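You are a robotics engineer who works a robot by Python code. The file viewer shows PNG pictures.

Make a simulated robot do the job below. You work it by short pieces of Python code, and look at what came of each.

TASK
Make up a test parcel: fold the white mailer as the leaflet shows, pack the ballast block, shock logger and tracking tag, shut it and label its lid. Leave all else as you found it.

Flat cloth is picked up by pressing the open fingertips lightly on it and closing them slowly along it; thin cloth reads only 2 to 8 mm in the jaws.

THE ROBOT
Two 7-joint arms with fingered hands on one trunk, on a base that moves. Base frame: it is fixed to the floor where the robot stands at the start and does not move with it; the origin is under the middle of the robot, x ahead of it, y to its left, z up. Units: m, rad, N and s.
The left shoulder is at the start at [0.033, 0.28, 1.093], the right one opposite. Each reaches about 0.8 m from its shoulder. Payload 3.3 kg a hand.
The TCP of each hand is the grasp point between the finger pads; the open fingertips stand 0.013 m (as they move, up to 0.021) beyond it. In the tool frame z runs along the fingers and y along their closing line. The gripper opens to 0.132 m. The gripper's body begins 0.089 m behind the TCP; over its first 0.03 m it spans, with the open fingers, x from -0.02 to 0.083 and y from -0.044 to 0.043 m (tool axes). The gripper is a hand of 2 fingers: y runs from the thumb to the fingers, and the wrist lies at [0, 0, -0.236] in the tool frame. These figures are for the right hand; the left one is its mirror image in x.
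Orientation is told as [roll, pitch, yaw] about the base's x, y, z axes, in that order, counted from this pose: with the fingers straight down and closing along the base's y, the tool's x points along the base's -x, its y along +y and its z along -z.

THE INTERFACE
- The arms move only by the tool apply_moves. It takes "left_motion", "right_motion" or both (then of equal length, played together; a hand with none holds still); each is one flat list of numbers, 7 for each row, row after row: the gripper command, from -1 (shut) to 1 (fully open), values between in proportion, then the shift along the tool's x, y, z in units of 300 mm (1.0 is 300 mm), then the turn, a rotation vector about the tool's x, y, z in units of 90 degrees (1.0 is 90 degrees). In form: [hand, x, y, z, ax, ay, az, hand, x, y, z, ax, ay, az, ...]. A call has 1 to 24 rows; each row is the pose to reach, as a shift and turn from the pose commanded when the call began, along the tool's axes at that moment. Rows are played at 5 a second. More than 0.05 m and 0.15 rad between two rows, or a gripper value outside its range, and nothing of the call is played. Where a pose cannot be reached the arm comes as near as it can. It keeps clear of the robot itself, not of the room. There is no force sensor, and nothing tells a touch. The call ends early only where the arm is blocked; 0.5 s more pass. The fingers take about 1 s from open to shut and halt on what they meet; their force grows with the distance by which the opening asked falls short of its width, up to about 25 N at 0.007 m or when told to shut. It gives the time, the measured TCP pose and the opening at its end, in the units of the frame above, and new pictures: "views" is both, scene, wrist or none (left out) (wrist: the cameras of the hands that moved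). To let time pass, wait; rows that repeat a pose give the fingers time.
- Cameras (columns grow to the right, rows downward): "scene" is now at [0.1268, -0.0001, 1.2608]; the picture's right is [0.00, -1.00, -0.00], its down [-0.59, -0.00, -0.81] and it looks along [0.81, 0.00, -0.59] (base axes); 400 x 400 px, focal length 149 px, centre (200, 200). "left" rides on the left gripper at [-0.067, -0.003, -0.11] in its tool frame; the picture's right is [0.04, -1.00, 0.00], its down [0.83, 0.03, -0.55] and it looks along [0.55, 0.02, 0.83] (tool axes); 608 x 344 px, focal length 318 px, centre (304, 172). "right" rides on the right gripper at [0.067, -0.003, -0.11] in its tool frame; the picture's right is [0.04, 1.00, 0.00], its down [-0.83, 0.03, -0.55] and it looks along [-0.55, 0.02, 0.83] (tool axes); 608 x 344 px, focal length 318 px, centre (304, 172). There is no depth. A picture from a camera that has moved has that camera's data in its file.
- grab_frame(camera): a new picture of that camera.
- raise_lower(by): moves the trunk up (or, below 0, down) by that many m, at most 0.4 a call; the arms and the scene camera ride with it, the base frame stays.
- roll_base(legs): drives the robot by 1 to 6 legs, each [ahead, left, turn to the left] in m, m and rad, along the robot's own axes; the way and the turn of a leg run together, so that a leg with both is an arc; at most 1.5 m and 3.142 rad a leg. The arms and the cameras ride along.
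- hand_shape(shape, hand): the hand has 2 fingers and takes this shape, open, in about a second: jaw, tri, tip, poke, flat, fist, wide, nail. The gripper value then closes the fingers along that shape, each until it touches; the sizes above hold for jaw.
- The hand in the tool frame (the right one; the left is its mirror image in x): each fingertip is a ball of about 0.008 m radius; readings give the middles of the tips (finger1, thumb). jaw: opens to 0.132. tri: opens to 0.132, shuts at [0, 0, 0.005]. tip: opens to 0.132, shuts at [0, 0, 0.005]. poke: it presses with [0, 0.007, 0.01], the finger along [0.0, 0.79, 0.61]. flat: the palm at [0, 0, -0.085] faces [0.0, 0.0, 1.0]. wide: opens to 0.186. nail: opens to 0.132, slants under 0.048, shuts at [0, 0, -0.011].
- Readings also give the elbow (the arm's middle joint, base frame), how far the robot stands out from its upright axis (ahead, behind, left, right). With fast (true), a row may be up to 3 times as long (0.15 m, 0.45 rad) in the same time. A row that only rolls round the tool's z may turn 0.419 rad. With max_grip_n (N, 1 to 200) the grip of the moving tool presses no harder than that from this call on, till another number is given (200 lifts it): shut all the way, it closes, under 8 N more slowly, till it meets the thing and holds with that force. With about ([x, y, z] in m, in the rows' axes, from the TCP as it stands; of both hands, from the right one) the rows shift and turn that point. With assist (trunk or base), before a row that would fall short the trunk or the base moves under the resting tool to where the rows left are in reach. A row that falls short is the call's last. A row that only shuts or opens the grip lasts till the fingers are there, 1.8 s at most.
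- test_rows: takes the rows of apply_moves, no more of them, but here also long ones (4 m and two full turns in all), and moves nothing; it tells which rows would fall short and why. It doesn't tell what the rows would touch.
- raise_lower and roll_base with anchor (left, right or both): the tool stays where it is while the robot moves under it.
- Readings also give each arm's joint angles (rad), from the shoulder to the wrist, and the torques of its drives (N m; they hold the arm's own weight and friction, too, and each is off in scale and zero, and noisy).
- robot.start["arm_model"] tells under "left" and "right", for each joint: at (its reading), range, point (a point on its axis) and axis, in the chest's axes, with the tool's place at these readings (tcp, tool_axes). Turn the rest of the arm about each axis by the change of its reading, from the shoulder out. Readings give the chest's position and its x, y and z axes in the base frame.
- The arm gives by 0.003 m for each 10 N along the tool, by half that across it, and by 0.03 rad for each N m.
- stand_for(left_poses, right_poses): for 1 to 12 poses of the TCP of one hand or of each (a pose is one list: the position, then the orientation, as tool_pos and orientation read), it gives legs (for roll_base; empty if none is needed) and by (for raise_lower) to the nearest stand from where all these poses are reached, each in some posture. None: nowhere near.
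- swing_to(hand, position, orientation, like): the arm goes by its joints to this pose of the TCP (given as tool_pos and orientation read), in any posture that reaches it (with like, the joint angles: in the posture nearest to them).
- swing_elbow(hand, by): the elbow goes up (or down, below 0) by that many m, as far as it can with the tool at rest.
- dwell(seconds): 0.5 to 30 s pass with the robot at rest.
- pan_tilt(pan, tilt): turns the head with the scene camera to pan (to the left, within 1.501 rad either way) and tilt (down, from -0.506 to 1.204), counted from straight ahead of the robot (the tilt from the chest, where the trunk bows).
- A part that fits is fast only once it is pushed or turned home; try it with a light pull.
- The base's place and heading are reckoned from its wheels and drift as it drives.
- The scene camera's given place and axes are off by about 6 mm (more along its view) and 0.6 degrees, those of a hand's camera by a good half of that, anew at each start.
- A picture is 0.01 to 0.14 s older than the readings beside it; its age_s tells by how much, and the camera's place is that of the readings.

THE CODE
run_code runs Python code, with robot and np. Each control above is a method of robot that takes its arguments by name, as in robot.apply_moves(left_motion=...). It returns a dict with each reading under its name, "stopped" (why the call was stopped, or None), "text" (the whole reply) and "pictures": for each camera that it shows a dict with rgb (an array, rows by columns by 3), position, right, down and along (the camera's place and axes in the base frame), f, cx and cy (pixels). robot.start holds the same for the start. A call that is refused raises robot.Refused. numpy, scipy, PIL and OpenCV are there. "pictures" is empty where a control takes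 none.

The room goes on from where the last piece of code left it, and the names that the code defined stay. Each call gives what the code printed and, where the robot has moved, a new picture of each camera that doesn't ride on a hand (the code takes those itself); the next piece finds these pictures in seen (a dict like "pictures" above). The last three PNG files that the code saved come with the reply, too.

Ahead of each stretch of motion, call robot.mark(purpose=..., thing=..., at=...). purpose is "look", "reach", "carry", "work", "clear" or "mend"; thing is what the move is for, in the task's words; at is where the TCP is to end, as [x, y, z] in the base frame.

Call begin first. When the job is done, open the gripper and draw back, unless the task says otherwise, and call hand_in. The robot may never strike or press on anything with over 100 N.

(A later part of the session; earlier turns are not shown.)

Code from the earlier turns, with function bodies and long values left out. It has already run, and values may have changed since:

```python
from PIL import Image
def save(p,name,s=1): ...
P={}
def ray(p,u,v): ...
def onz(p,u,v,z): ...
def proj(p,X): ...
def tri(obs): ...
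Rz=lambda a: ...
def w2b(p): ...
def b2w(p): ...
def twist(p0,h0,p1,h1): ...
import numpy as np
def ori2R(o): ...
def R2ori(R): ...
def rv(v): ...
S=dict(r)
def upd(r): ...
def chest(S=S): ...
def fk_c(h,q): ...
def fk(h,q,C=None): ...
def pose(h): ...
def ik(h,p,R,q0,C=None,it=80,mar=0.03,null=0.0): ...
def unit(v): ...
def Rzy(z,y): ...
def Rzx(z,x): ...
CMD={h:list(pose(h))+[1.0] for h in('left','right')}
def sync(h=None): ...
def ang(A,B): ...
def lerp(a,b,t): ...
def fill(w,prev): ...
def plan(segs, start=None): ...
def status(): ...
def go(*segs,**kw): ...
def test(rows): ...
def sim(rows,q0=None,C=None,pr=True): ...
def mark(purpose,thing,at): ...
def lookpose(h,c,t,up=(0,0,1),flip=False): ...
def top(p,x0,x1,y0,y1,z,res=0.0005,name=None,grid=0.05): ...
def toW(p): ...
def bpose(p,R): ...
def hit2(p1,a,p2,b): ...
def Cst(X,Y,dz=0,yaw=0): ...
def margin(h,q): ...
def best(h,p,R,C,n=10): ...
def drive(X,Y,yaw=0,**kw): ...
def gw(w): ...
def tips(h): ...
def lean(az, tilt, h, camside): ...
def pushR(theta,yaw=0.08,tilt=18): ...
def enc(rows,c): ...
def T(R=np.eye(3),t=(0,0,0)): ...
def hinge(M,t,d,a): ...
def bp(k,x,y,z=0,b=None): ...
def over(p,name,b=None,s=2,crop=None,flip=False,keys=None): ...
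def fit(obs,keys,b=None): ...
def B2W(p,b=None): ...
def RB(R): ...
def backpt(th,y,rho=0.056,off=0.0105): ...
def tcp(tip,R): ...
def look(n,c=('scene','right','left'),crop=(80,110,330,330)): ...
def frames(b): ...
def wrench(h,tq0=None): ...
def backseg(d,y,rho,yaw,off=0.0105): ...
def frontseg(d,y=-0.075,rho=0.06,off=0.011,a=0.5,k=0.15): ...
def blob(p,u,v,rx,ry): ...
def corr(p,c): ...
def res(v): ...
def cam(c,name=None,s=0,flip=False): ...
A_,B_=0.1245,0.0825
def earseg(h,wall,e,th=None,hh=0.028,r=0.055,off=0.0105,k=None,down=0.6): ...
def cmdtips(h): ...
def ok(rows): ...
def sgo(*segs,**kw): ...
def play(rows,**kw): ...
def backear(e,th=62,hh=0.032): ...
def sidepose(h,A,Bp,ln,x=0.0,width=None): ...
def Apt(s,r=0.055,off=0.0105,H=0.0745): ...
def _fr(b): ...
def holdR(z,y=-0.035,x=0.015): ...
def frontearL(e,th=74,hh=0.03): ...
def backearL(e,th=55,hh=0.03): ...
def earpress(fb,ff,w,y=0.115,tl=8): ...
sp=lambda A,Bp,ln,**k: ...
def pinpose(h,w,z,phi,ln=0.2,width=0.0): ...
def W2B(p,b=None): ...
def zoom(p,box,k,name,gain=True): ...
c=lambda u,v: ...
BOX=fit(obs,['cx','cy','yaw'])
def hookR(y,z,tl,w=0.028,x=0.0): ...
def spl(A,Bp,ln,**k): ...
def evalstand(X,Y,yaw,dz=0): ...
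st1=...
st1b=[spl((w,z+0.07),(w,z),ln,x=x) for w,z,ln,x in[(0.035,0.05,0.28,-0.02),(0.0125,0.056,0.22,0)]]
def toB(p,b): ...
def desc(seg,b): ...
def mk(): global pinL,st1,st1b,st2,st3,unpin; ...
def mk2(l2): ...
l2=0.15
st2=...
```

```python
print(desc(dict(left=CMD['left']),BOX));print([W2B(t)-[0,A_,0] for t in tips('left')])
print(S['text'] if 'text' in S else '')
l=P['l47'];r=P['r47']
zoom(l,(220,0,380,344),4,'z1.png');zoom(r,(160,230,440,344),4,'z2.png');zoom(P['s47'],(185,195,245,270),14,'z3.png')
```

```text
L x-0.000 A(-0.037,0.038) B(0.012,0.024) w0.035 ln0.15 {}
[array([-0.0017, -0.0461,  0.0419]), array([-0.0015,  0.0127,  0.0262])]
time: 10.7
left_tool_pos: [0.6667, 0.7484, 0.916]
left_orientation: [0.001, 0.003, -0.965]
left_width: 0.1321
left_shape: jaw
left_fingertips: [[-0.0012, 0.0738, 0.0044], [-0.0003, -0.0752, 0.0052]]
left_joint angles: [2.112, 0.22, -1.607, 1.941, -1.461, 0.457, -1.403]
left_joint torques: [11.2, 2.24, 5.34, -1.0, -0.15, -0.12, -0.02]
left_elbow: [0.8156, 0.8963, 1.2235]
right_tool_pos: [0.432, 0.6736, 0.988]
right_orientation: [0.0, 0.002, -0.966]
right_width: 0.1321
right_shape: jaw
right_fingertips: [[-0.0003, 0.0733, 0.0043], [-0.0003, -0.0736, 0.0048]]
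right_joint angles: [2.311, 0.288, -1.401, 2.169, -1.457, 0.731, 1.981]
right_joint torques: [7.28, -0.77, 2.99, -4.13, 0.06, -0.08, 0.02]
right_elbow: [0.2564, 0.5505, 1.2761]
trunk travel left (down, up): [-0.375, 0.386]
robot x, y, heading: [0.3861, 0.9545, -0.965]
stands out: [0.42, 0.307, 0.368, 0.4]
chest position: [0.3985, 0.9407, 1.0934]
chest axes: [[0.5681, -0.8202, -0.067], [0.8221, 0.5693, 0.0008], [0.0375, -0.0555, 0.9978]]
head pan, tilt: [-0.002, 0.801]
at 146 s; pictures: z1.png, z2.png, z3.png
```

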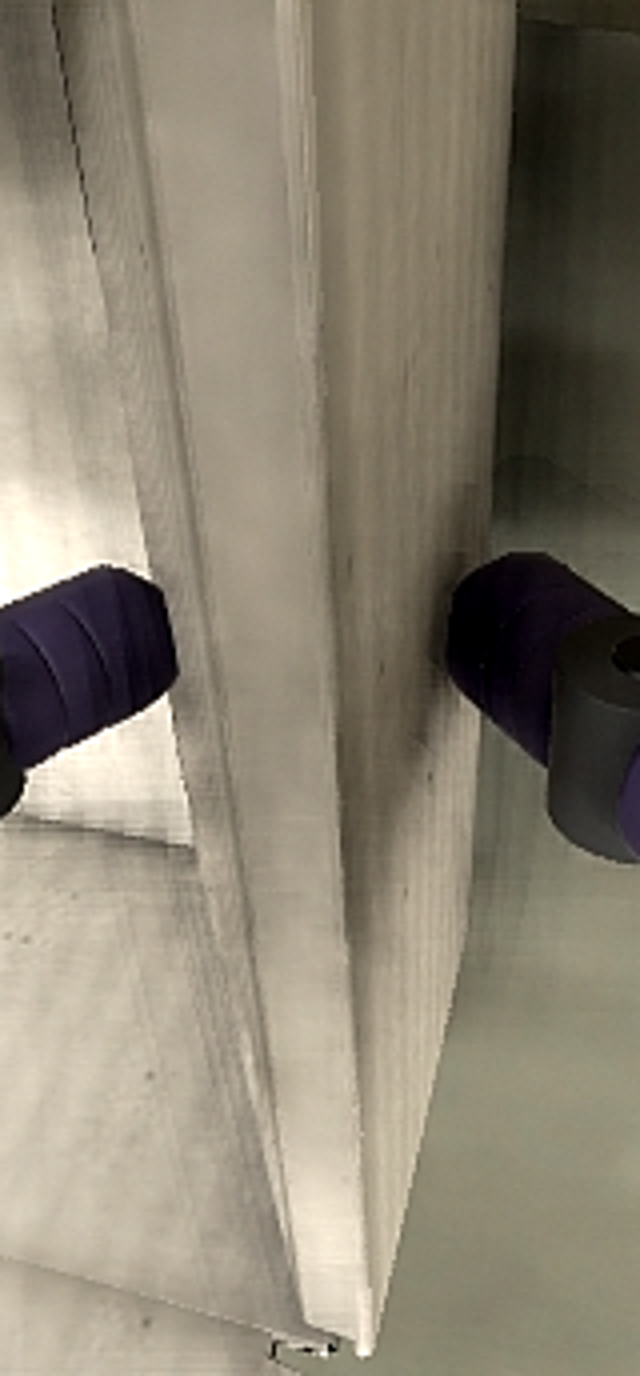

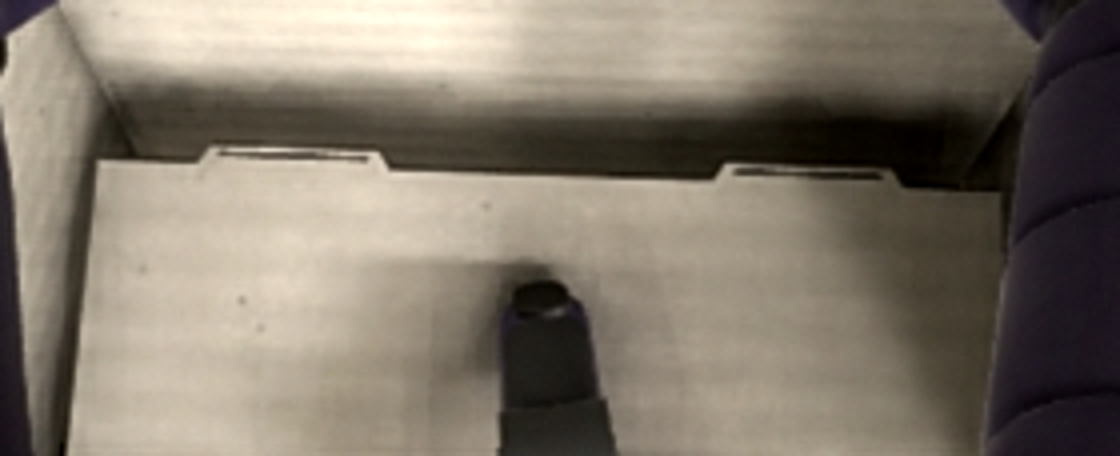

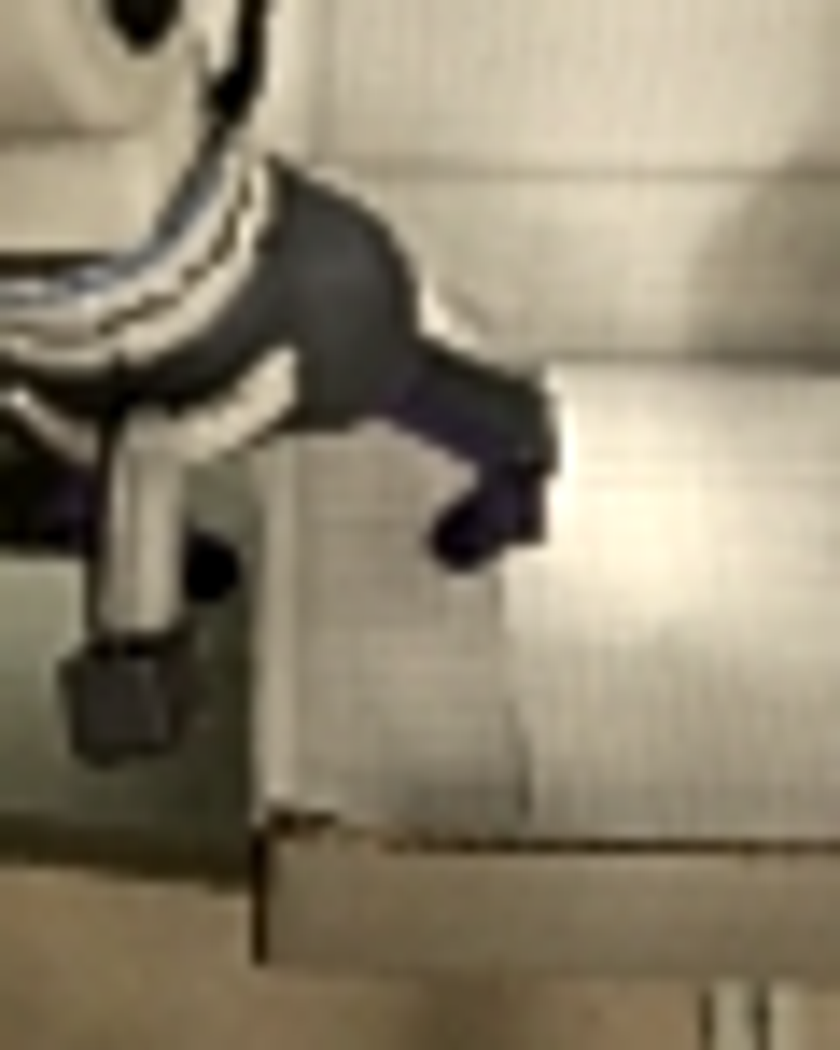

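```python
mark('work','white mailer: lock left side wall',pinpose('left',-0.003,0.030,0.56,0.15)['left'][0])
r_=sgo(pinpose('left',-0.004,0.030,0.32,0.15),dict(pinpose('left',-0.003,0.030,0.56,0.15),w=0.08))
print(r_['text'][:1500])
status();print([W2B(t)-[0,A_,0] for t in tips('left')])
BOX.update(sl=90,pl=90,il=90)
look(48)
```

```text
time: 146.8
left_tool_pos: [0.5477, 0.5644, 0.8175]
left_orientation: [0.555, 0.128, 2.339]
left_width: 0.021
left_shape: jaw
left_fingertips: [[0.0005, 0.0197, 0.0046], [0.0, -0.0108, 0.0011]]
left_joint angles: [1.742, 0.302, -1.772, 1.93, -0.829, -0.129, 1.6]
left_joint torques: [13.62, 2.77, 6.97, 0.08, 0.41, -0.49, 0.08]
left_elbow: [0.7827, 0.8404, 1.1169]
right_tool_pos: [0.4264, 0.4593, 0.7984]
right_orientation: [-0.002, -0.271, 0.685]
right_width: 0.0287
right_shape: jaw
right_fingertips: [[-0.0003, 0.0221, 0.0054], [-0.0004, -0.0246, 0.0057]]
right_joint angles: [2.07, 0.572, -2.204, 2.021, -0.798, 0.197, -0.108]
right_joint torques: [5.61, -2.46, -0.92, -0.77, -1.2, -0.17, -0.01]
right_elbow: [0.1817, 0.3718, 1.1842]
left joints allow a turn about the tool's z of: [4.887, -1.571]
trunk travel left (down, up): [-0.375, 0.386]
robot x, y, heading: [0.3119, 0.8528, -0.841]
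stands out: [0.435, 0.309, 0.396, 0.49]
chest position: [0.3246, 0.8395, 1.0911]
chest axes: [[0.6614, -0.747, -0.0676], [0.7487, 0.6629, 0.0001], [0.0447, -0.0507, 0.9977]]
head pan, tilt: [-0.002, 0.801]
left p [0.0575 0.2492 0.8175] err [-3.  -1.9 -0.2] aerr 0.010 w 0.021 q [1.742, 0.302, -1.772, 1.93, -0.829, -0.129, 1.6] tq [13.62, 2.77, 6.97, 0.08, 0.41, -0.49, 0.08]
right p [0.075  0.0897 0.7984] err [0.1 3.3 6.1] aerr 0.010 w 0.0287 q [2.07, 0.572, -2.204, 2.021, -0.798, 0.197, -0.108] tq [5.61, -2.46, -0.92, -0.77, -1.2, -0.17, -0.01]
[array([-0.0027, -0.0212,  0.0405]), array([-0.0038,  0.0066,  0.0274])]
at 147 s; pictures: scene, scene.png, right.png, left.png
```

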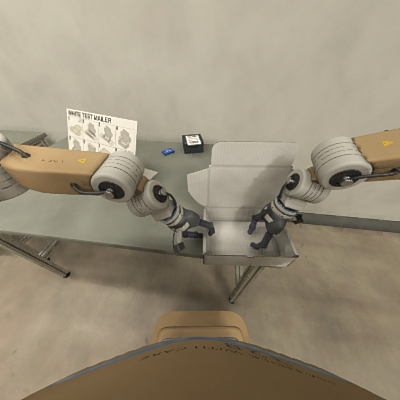

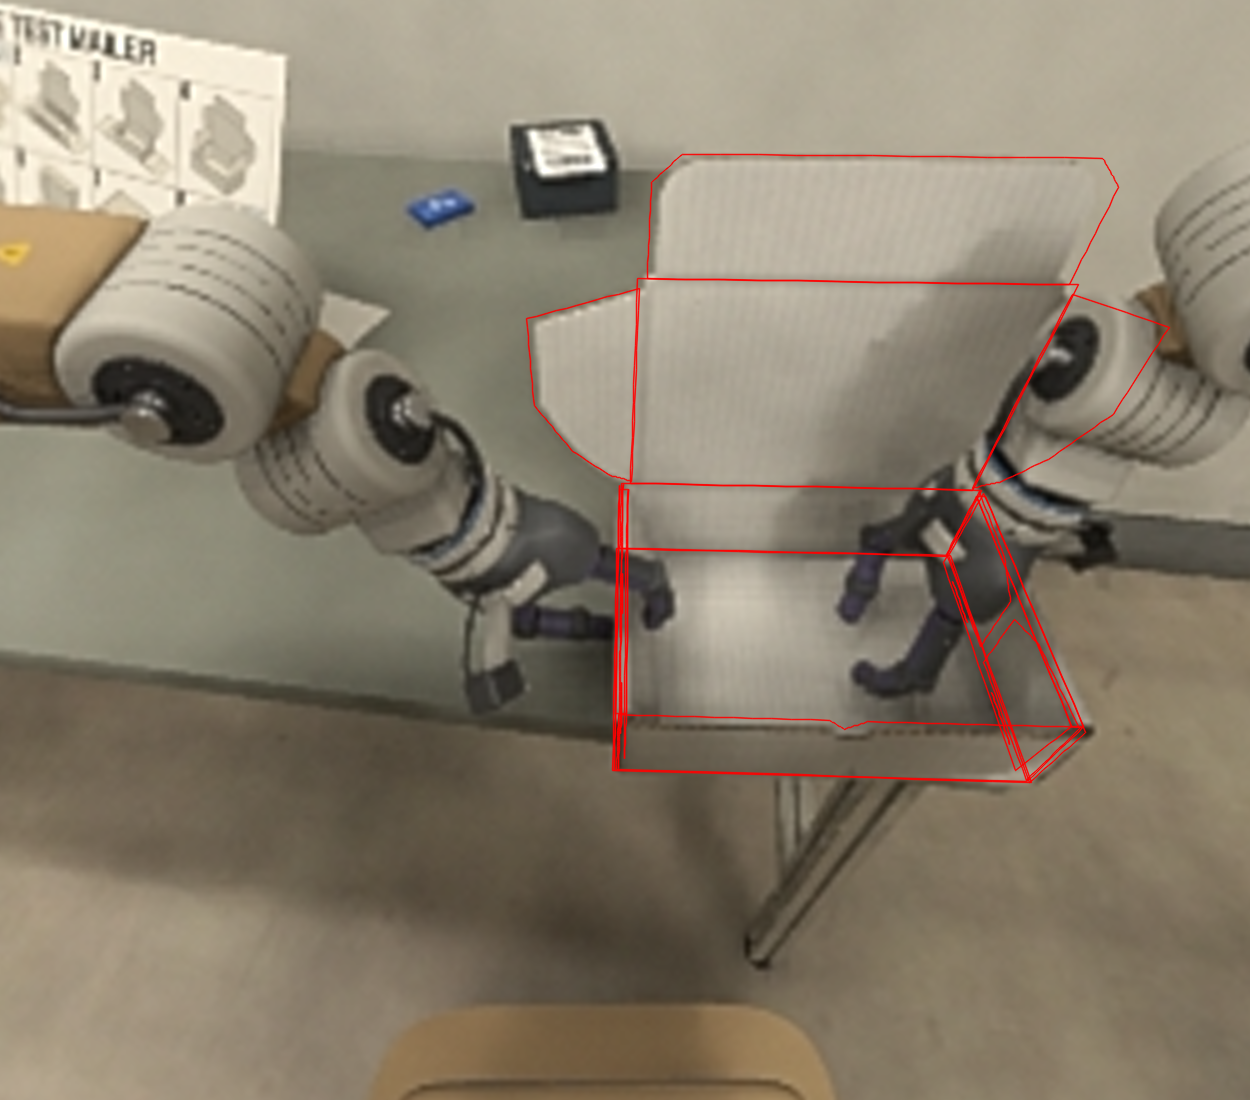

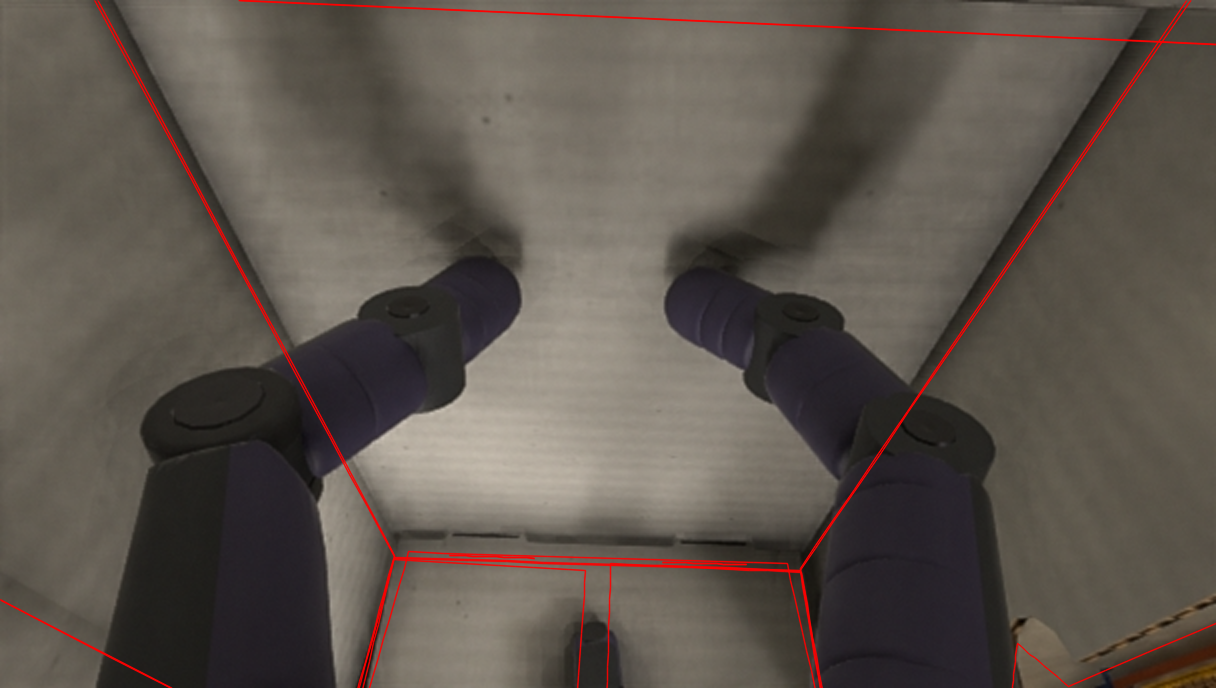

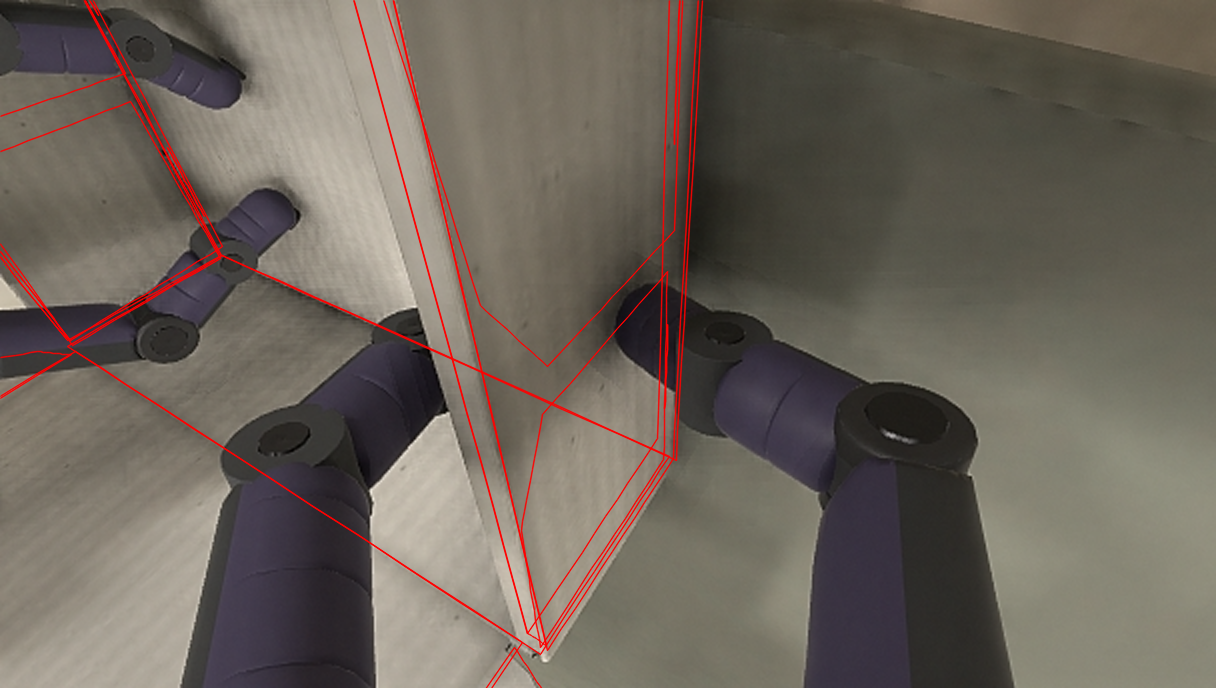

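```python
sgo(dict(pinpose('left',0.002,0.031,0.56,0.15),n=2))
status();print([W2B(t)-[0,A_,0] for t in tips('left')])
look(49,('right','left'));zoom(P['r49'],(160,230,440,344),4,'z2.png')
```

```text
left p [0.0567 0.2521 0.8172] err [-3.4 -4.  -1.5] aerr 0.012 w 0.0195 q [1.749, 0.311, -1.791, 1.936, -0.81, -0.124, 1.593] tq [13.84, 3.9, 5.47, 0.02, -0.81, -0.28, 0.08]
right p [0.077  0.0908 0.7987] err [2.1 4.5 6.4] aerr 0.012 w 0.0278 q [2.065, 0.571, -2.204, 2.021, -0.794, 0.188, -0.11] tq [5.12, -1.91, -1.9, -1.16, -1.77, -0.07, 0.01]
[array([-0.0042, -0.0183,  0.0397]), array([-0.0046,  0.0093,  0.0259])]
at 148 s; pictures: scene, right.png, left.png, z2.png
```

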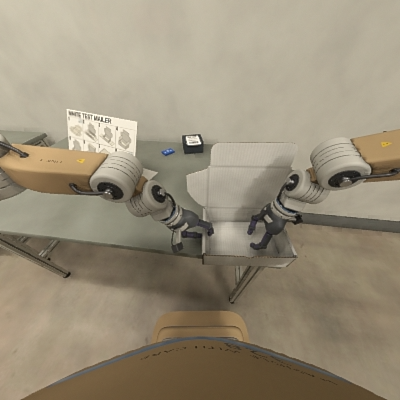

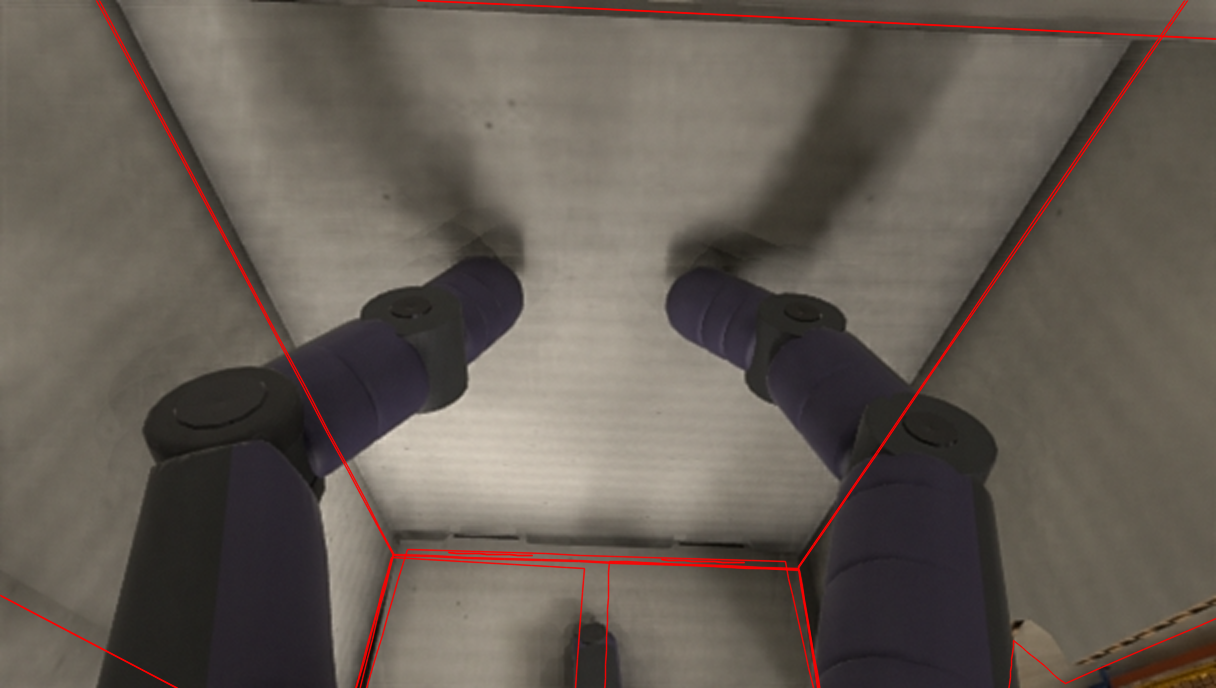

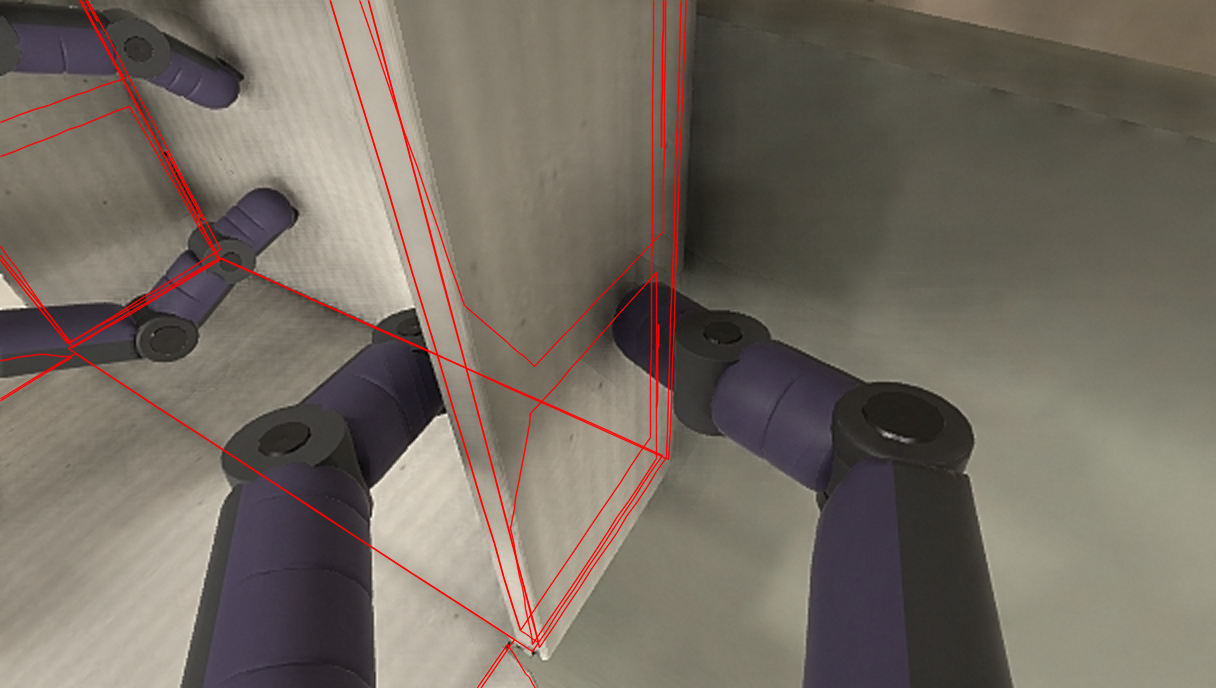

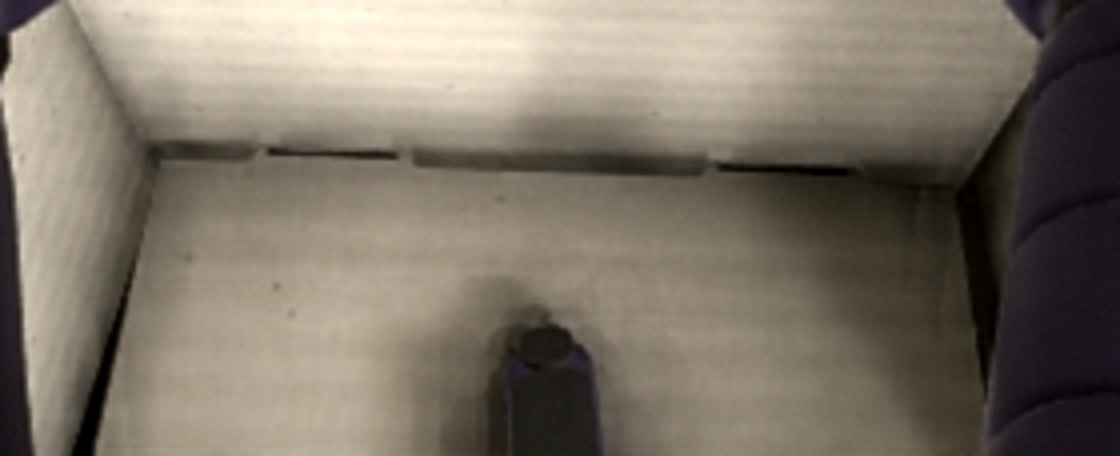

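```python
def fl(p,uv,z=0.0): return W2B(onz(p,uv,BOX['z']+z))
for nm,uv in [('r46',(485/2,551/2)),('r46',(700/2,558/2)),('r45',(489/2,509/2)),('r49',(242.5,265.8)),('r49',(356,270)),('r48',(485/2,531/2)),('r49',(400,15.5)),('r48',(530,2.5)),('r49',(530,18.5))]:
    try: print(nm,uv,fl(P[nm],uv))
    except Exception as e: print(e)
print([k for k in P])
zoom(P['r49'],(200,255,400,285),7,'z1.png');zoom(P['r46'],(200,260,400,290),7,'z2.png');zoom(P['s48'],(185,195,245,270),14,'z3.png')
```

```text
onz() missing 1 required positional argument: 'z'
onz() missing 1 required positional argument: 'z'
onz() missing 1 required positional argument: 'z'
onz() missing 1 required positional argument: 'z'
onz() missing 1 required positional argument: 'z'
onz() missing 1 required positional argument: 'z'
onz() missing 1 required positional argument: 'z'
onz() missing 1 required positional argument: 'z'
onz() missing 1 required positional argument: 'z'
['scene', 'left', 'right', 's2', 's3', 'left3', 'right3', 's4', 'right4', 'l5', 's5', 's6', 'r6', 'l6', 's7', 'r7', 'l7', 'l8', 's9', 'r9', 'l9', 'r10', 's11', 'l11', 's12', 'r12', 'l12', 's13', 'r13', 'l13', 's14', 'r14', 'l14', 's15', 'r15', 'l15', 's16', 'r16', 'l16', 's17', 'r17', 'l17', 's18', 'r18', 'l18', 's19', 'r19', 'l19', 's20', 'r20', 'l20', 's21', 'r21', 'l21', 's22', 'r22', 'l22', 's23', 'r23', 's24', 'r24', 's25', 'r25', 's26', 'r26', 'l26', 's27', 'l27', 's28', 'l28', 's29', 'l29', 's30', 'l30', 's31', 'r31', 'l31', 's32', 'r32', 'l32', 's33', 'r33', 'l33', 's34', 'r34', 'l34', 's35', 'r35', 'l35', 's36', 'r36', 'l36', 's37', 'r37', 'l37', 's38', 'r38', 'l38', 's39', 'r39', 'l39', 's40', 'r40', 'l40', 's41', 'r41', 'l41', 's42', 'l42', 's43', 'r43', 'l43', 's44', 'r44', 'l44', 's45', 'r45', 'l45', 's46', 'r46', 'l46', 's47',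 'r47', 'l47', 's48', 'r48', 'l48', 'r49', 'l49']
at 148 s; pictures: z1.png, z2.png, z3.png
```

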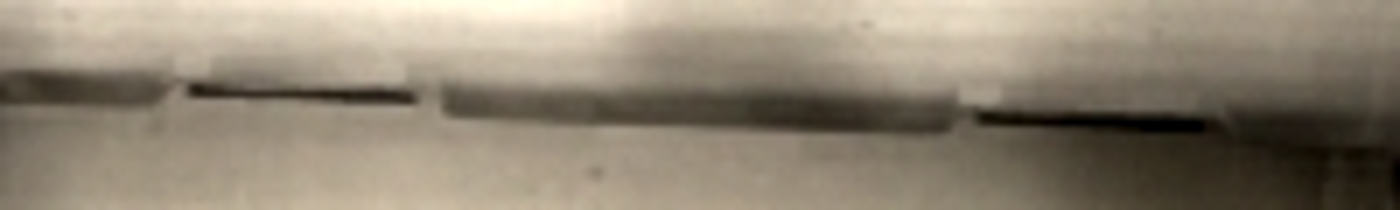

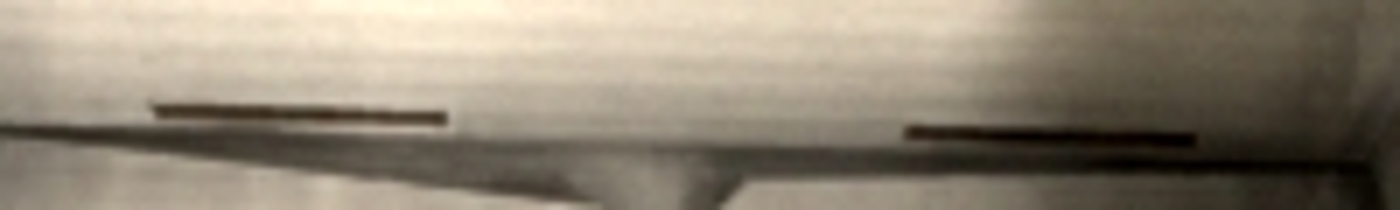

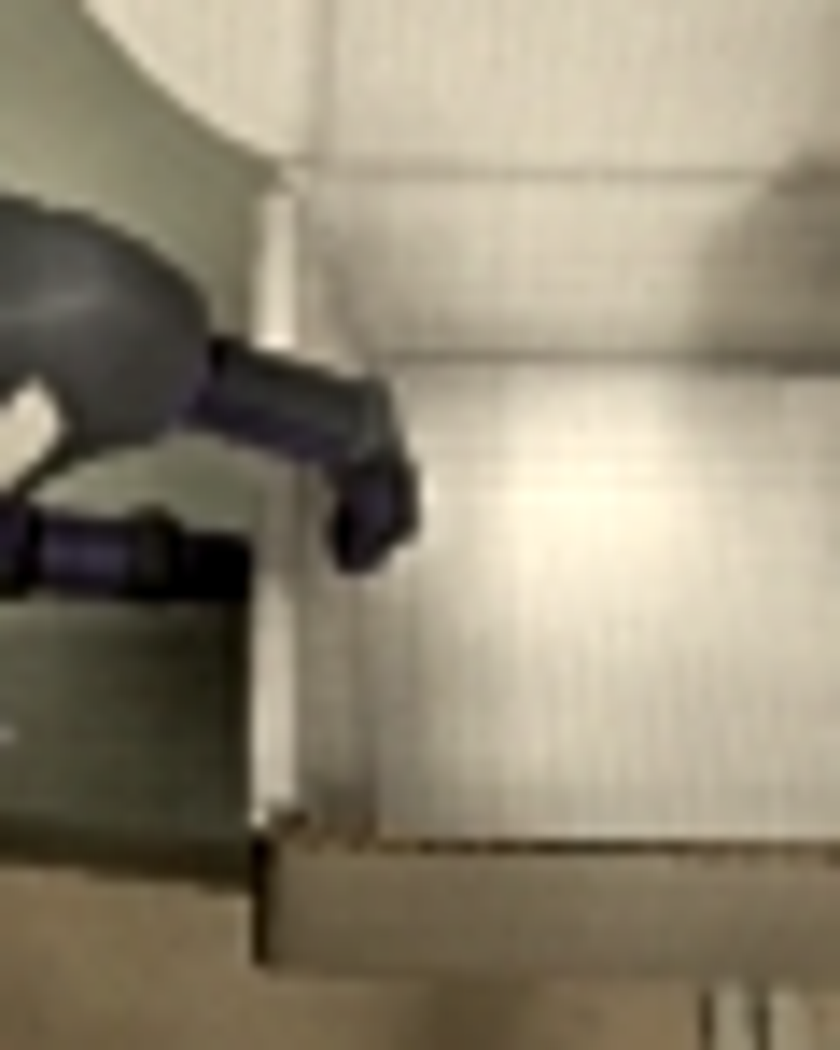

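```python
def fl(p,uv,z=0.0): return W2B(onz(p,uv[0],uv[1],BOX['z']+z))
for nm,uv in [('r46',(243,275.5)),('r46',(350,278.8)),('r45',(489/2,509/2)),('r49',(242.5,265.0)),('r49',(356,268.6)),('r48',(485/2,530/2)),('r49',(400,15.5)),('r48',(530,2.5)),('r49',(530,18.5))]:
    print(nm,uv,fl(P[nm],uv))
ims=[]
for k in['r34','r35','r36','r37','l34','l35','l36','l37']: ims.append(P[k]['rgb'])
Image.fromarray(np.vstack([np.hstack(ims[i:i+2]) for i in range(0,8,2)])).save('z1.png')
```

```text
r46 (243, 275.5) [0.0423 0.1143 0.    ]
r46 (350, 278.8) [-0.0425  0.1147  0.    ]
r45 (244.5, 254.5) [0.0413 0.1137 0.    ]
r49 (242.5, 265.0) [0.0429 0.0981 0.    ]
r49 (356, 268.6) [-0.0429  0.0976  0.    ]
r48 (242.5, 265.0) [0.0432 0.0959 0.    ]
r49 (400, 15.5) [-0.0264 -0.0885  0.    ]
r48 (530, 2.5) [-0.0641 -0.0944  0.    ]
r49 (530, 18.5) [-0.0672 -0.0895  0.    ]
at 148 s; pictures: z1.png
```

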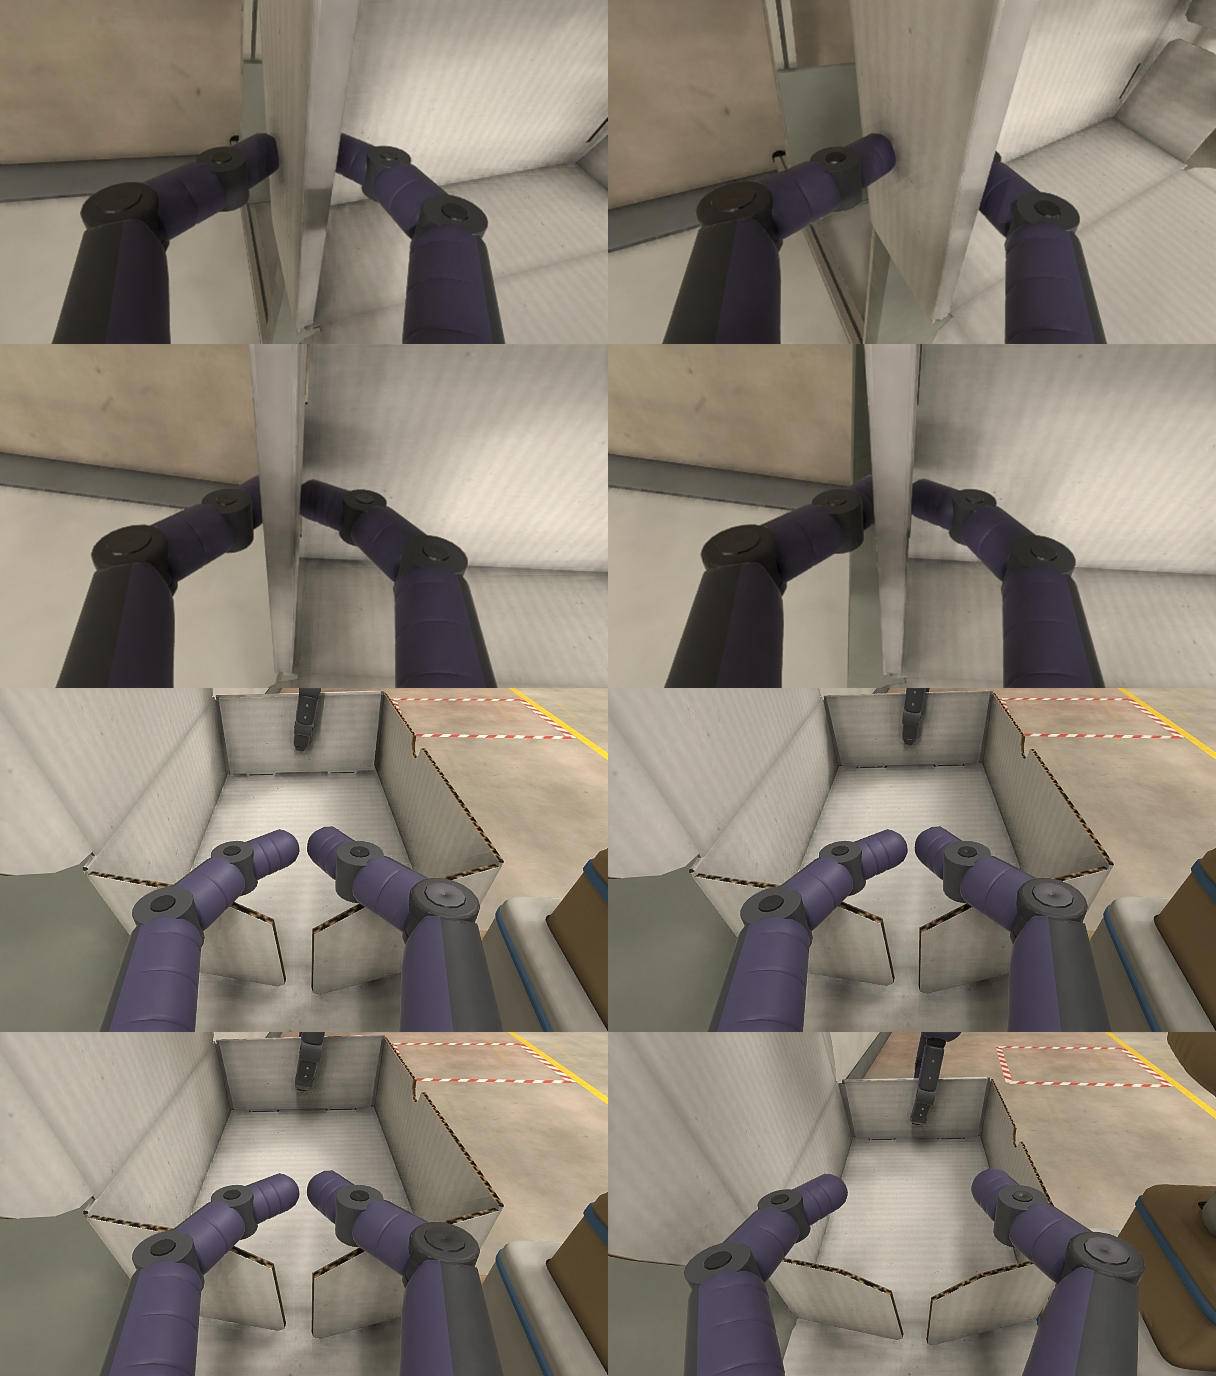

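```python
sgo(dict(pinpose('left',0.004,0.033,0.82,0.15),w=0.07))
status();print([W2B(t)-[0,A_,0] for t in tips('left')])
look(50,('right','left'));zoom(P['r50'],(160,230,440,344),4,'z2.png')
```

```text
left p [0.0562 0.2557 0.8173] err [-3.7 -3.4 -2.6] aerr 0.042 w 0.0204 q [1.588, 0.515, -1.772, 2.0, -0.583, -0.15, 1.381] tq [14.16, 3.41, 7.43, 0.7, 1.16, -0.38, 0.28]
right p [0.0764 0.0908 0.7983] err [1.5 4.4 6. ] aerr 0.011 w 0.0272 q [2.063, 0.571, -2.206, 2.018, -0.794, 0.195, -0.11] tq [5.32, -2.12, -1.29, -1.52, -1.65, -0.44, 0.03]
[array([-0.0044, -0.0128,  0.044 ]), array([-0.0049,  0.0116,  0.0254])]
at 150 s; pictures: scene, right.png, left.png, z2.png
```

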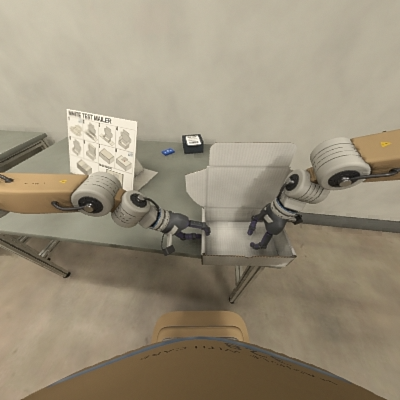

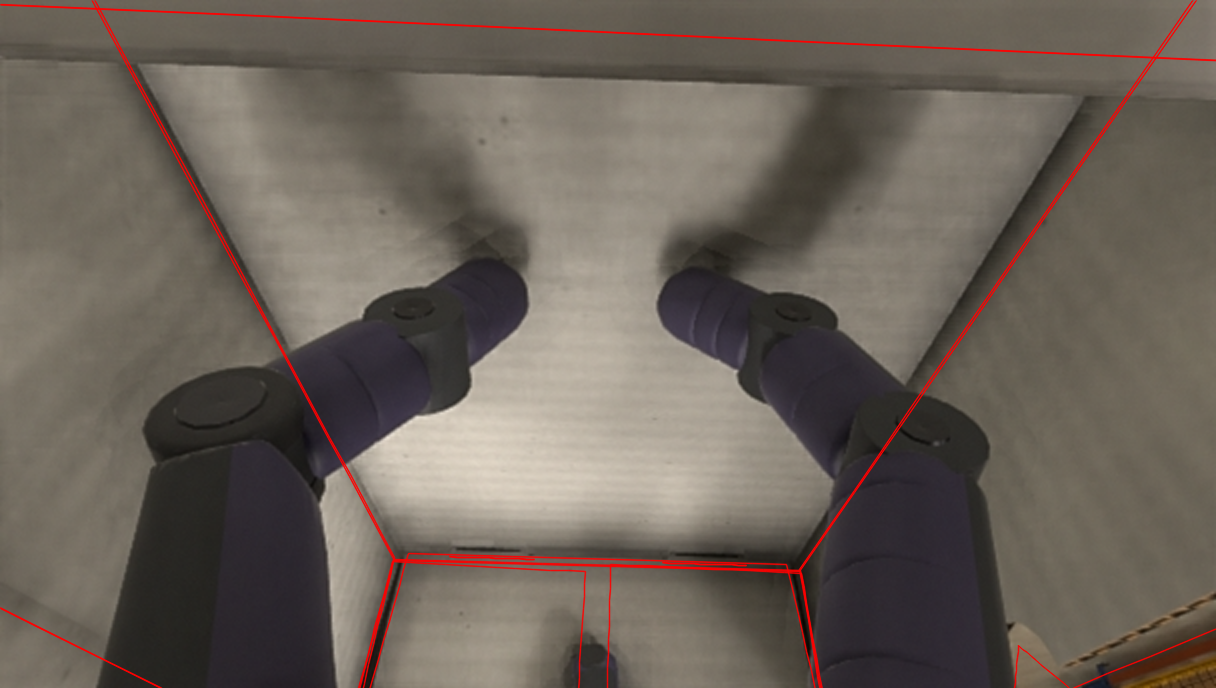

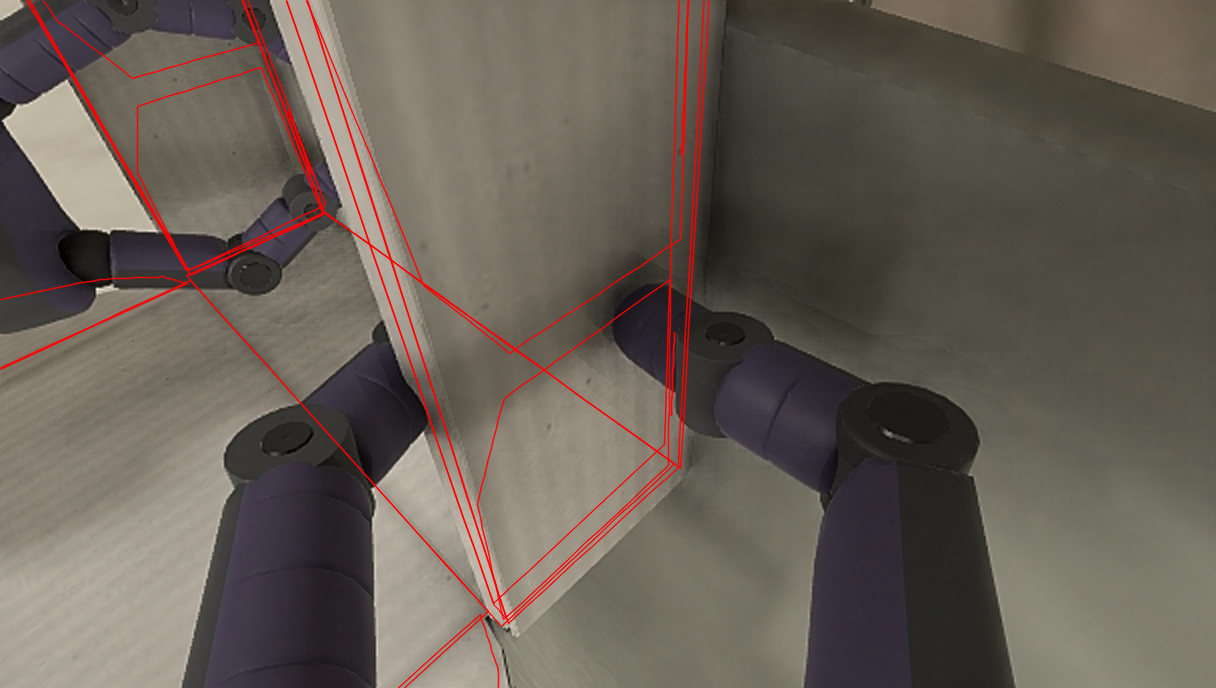

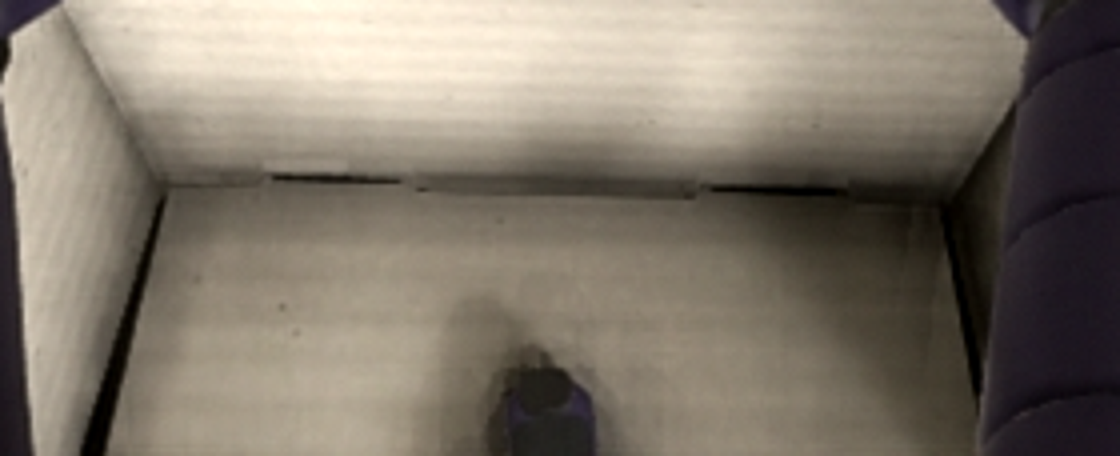

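```python
for uv in [(236,270.5),(352,275.5),(400,42)]: print(fl(P['r50'],uv), fl(P['r50'],uv,0.075))
print(fl(P['r49'],(400,15.5),0.075),fl(P['r48'],(530,2.5),0.075),fl(P['r47'],(530,2.5),0.075))
zoom(P['r50'],(200,260,400,290),7,'z1.png');zoom(P['l35'],(220,50,400,110),7,'z2.png');zoom(P['l37'],(220,80,400,140),7,'z3.png')
```

```text
[0.049  0.1047 0.    ] [ 0.0164 -0.0688  0.075 ]
[-0.0408  0.1078  0.    ] [-0.0073 -0.068   0.075 ]
[-0.0278 -0.0809  0.    ] [-0.0039 -0.1179  0.075 ]
[-0.0046 -0.1192  0.075 ] [-0.0147 -0.121   0.075 ] [-0.0161 -0.1226  0.075 ]
at 150 s; pictures: z1.png, z2.png, z3.png
```

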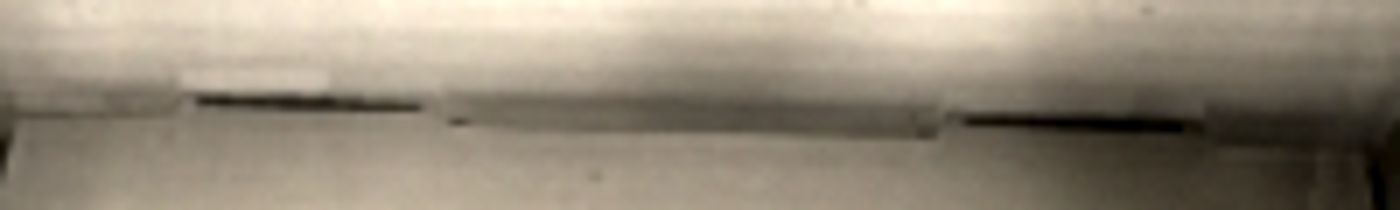

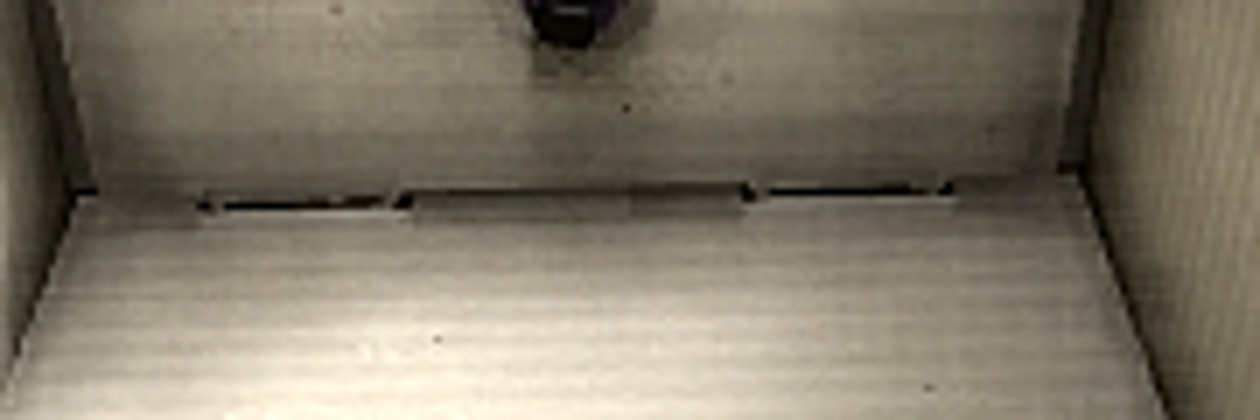

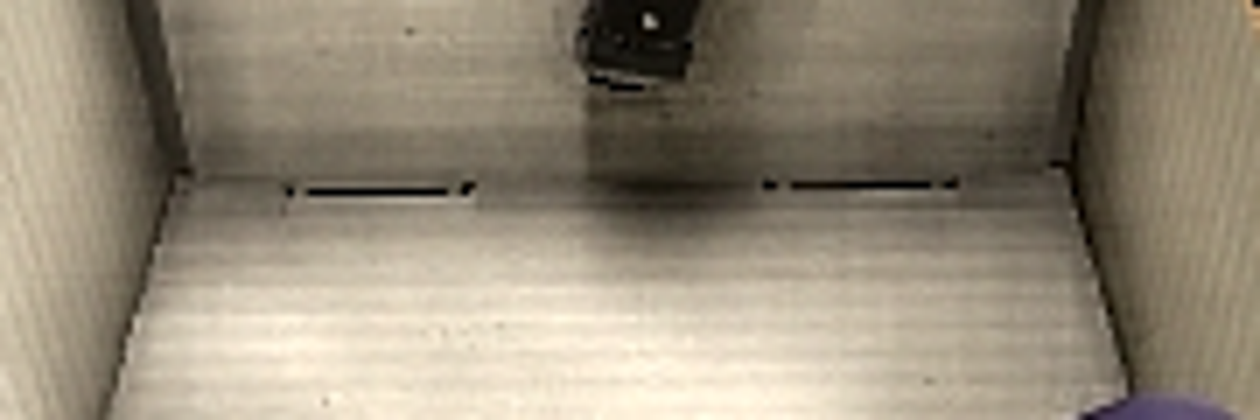

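```python
mark('work','white mailer: lock left side wall',pinpose('left',-0.002,0.030,0.56,0.15)['left'][0])
sgo(pinpose('left',0.000,0.032,0.76,0.15,width=0.032),pinpose('left',-0.002,0.026,0.07,0.15,width=0.024),pinpose('left',-0.002,0.026,0.07,0.15),max_grip_n=200)
print(S['left_width'],[W2B(t)-[0,A_,0] for t in tips('left')])
p=cam('right','r51a');zoom(p,(200,255,400,290),7,'z1.png')
sgo(dict(pinpose('left',-0.001,0.028,0.56,0.15),w=0.1))
status();print([W2B(t)-[0,A_,0] for t in tips('left')])
look(51,('left',));p=cam('right','r51');zoom(p,(200,255,400,290),7,'z2.png')
```

```text
0.0091 [array([-0.0011, -0.009 ,  0.0273]), array([-0.0011,  0.0102,  0.0252])]
left p [0.0599 0.2539 0.815 ] err [-0.5  0.8 -0.7] aerr 0.013 w 0.0073 q [1.726, 0.309, -1.78, 1.929, -0.824, -0.14, 1.58] tq [15.85, 0.33, 10.22, 0.43, 2.62, -0.28, 0.07]
right p [0.0767 0.0871 0.7982] err [1.8 0.8 5.9] aerr 0.005 w 0.0286 q [2.061, 0.571, -2.21, 2.019, -0.798, 0.192, -0.113] tq [5.01, -3.04, 0.3, -1.55, -0.58, -0.29, 0.0]
[array([-0.    , -0.0107,  0.033 ]), array([-0.0013,  0.0083,  0.0244])]
at 154 s; pictures: scene, z1.png, left.png, z2.png
```

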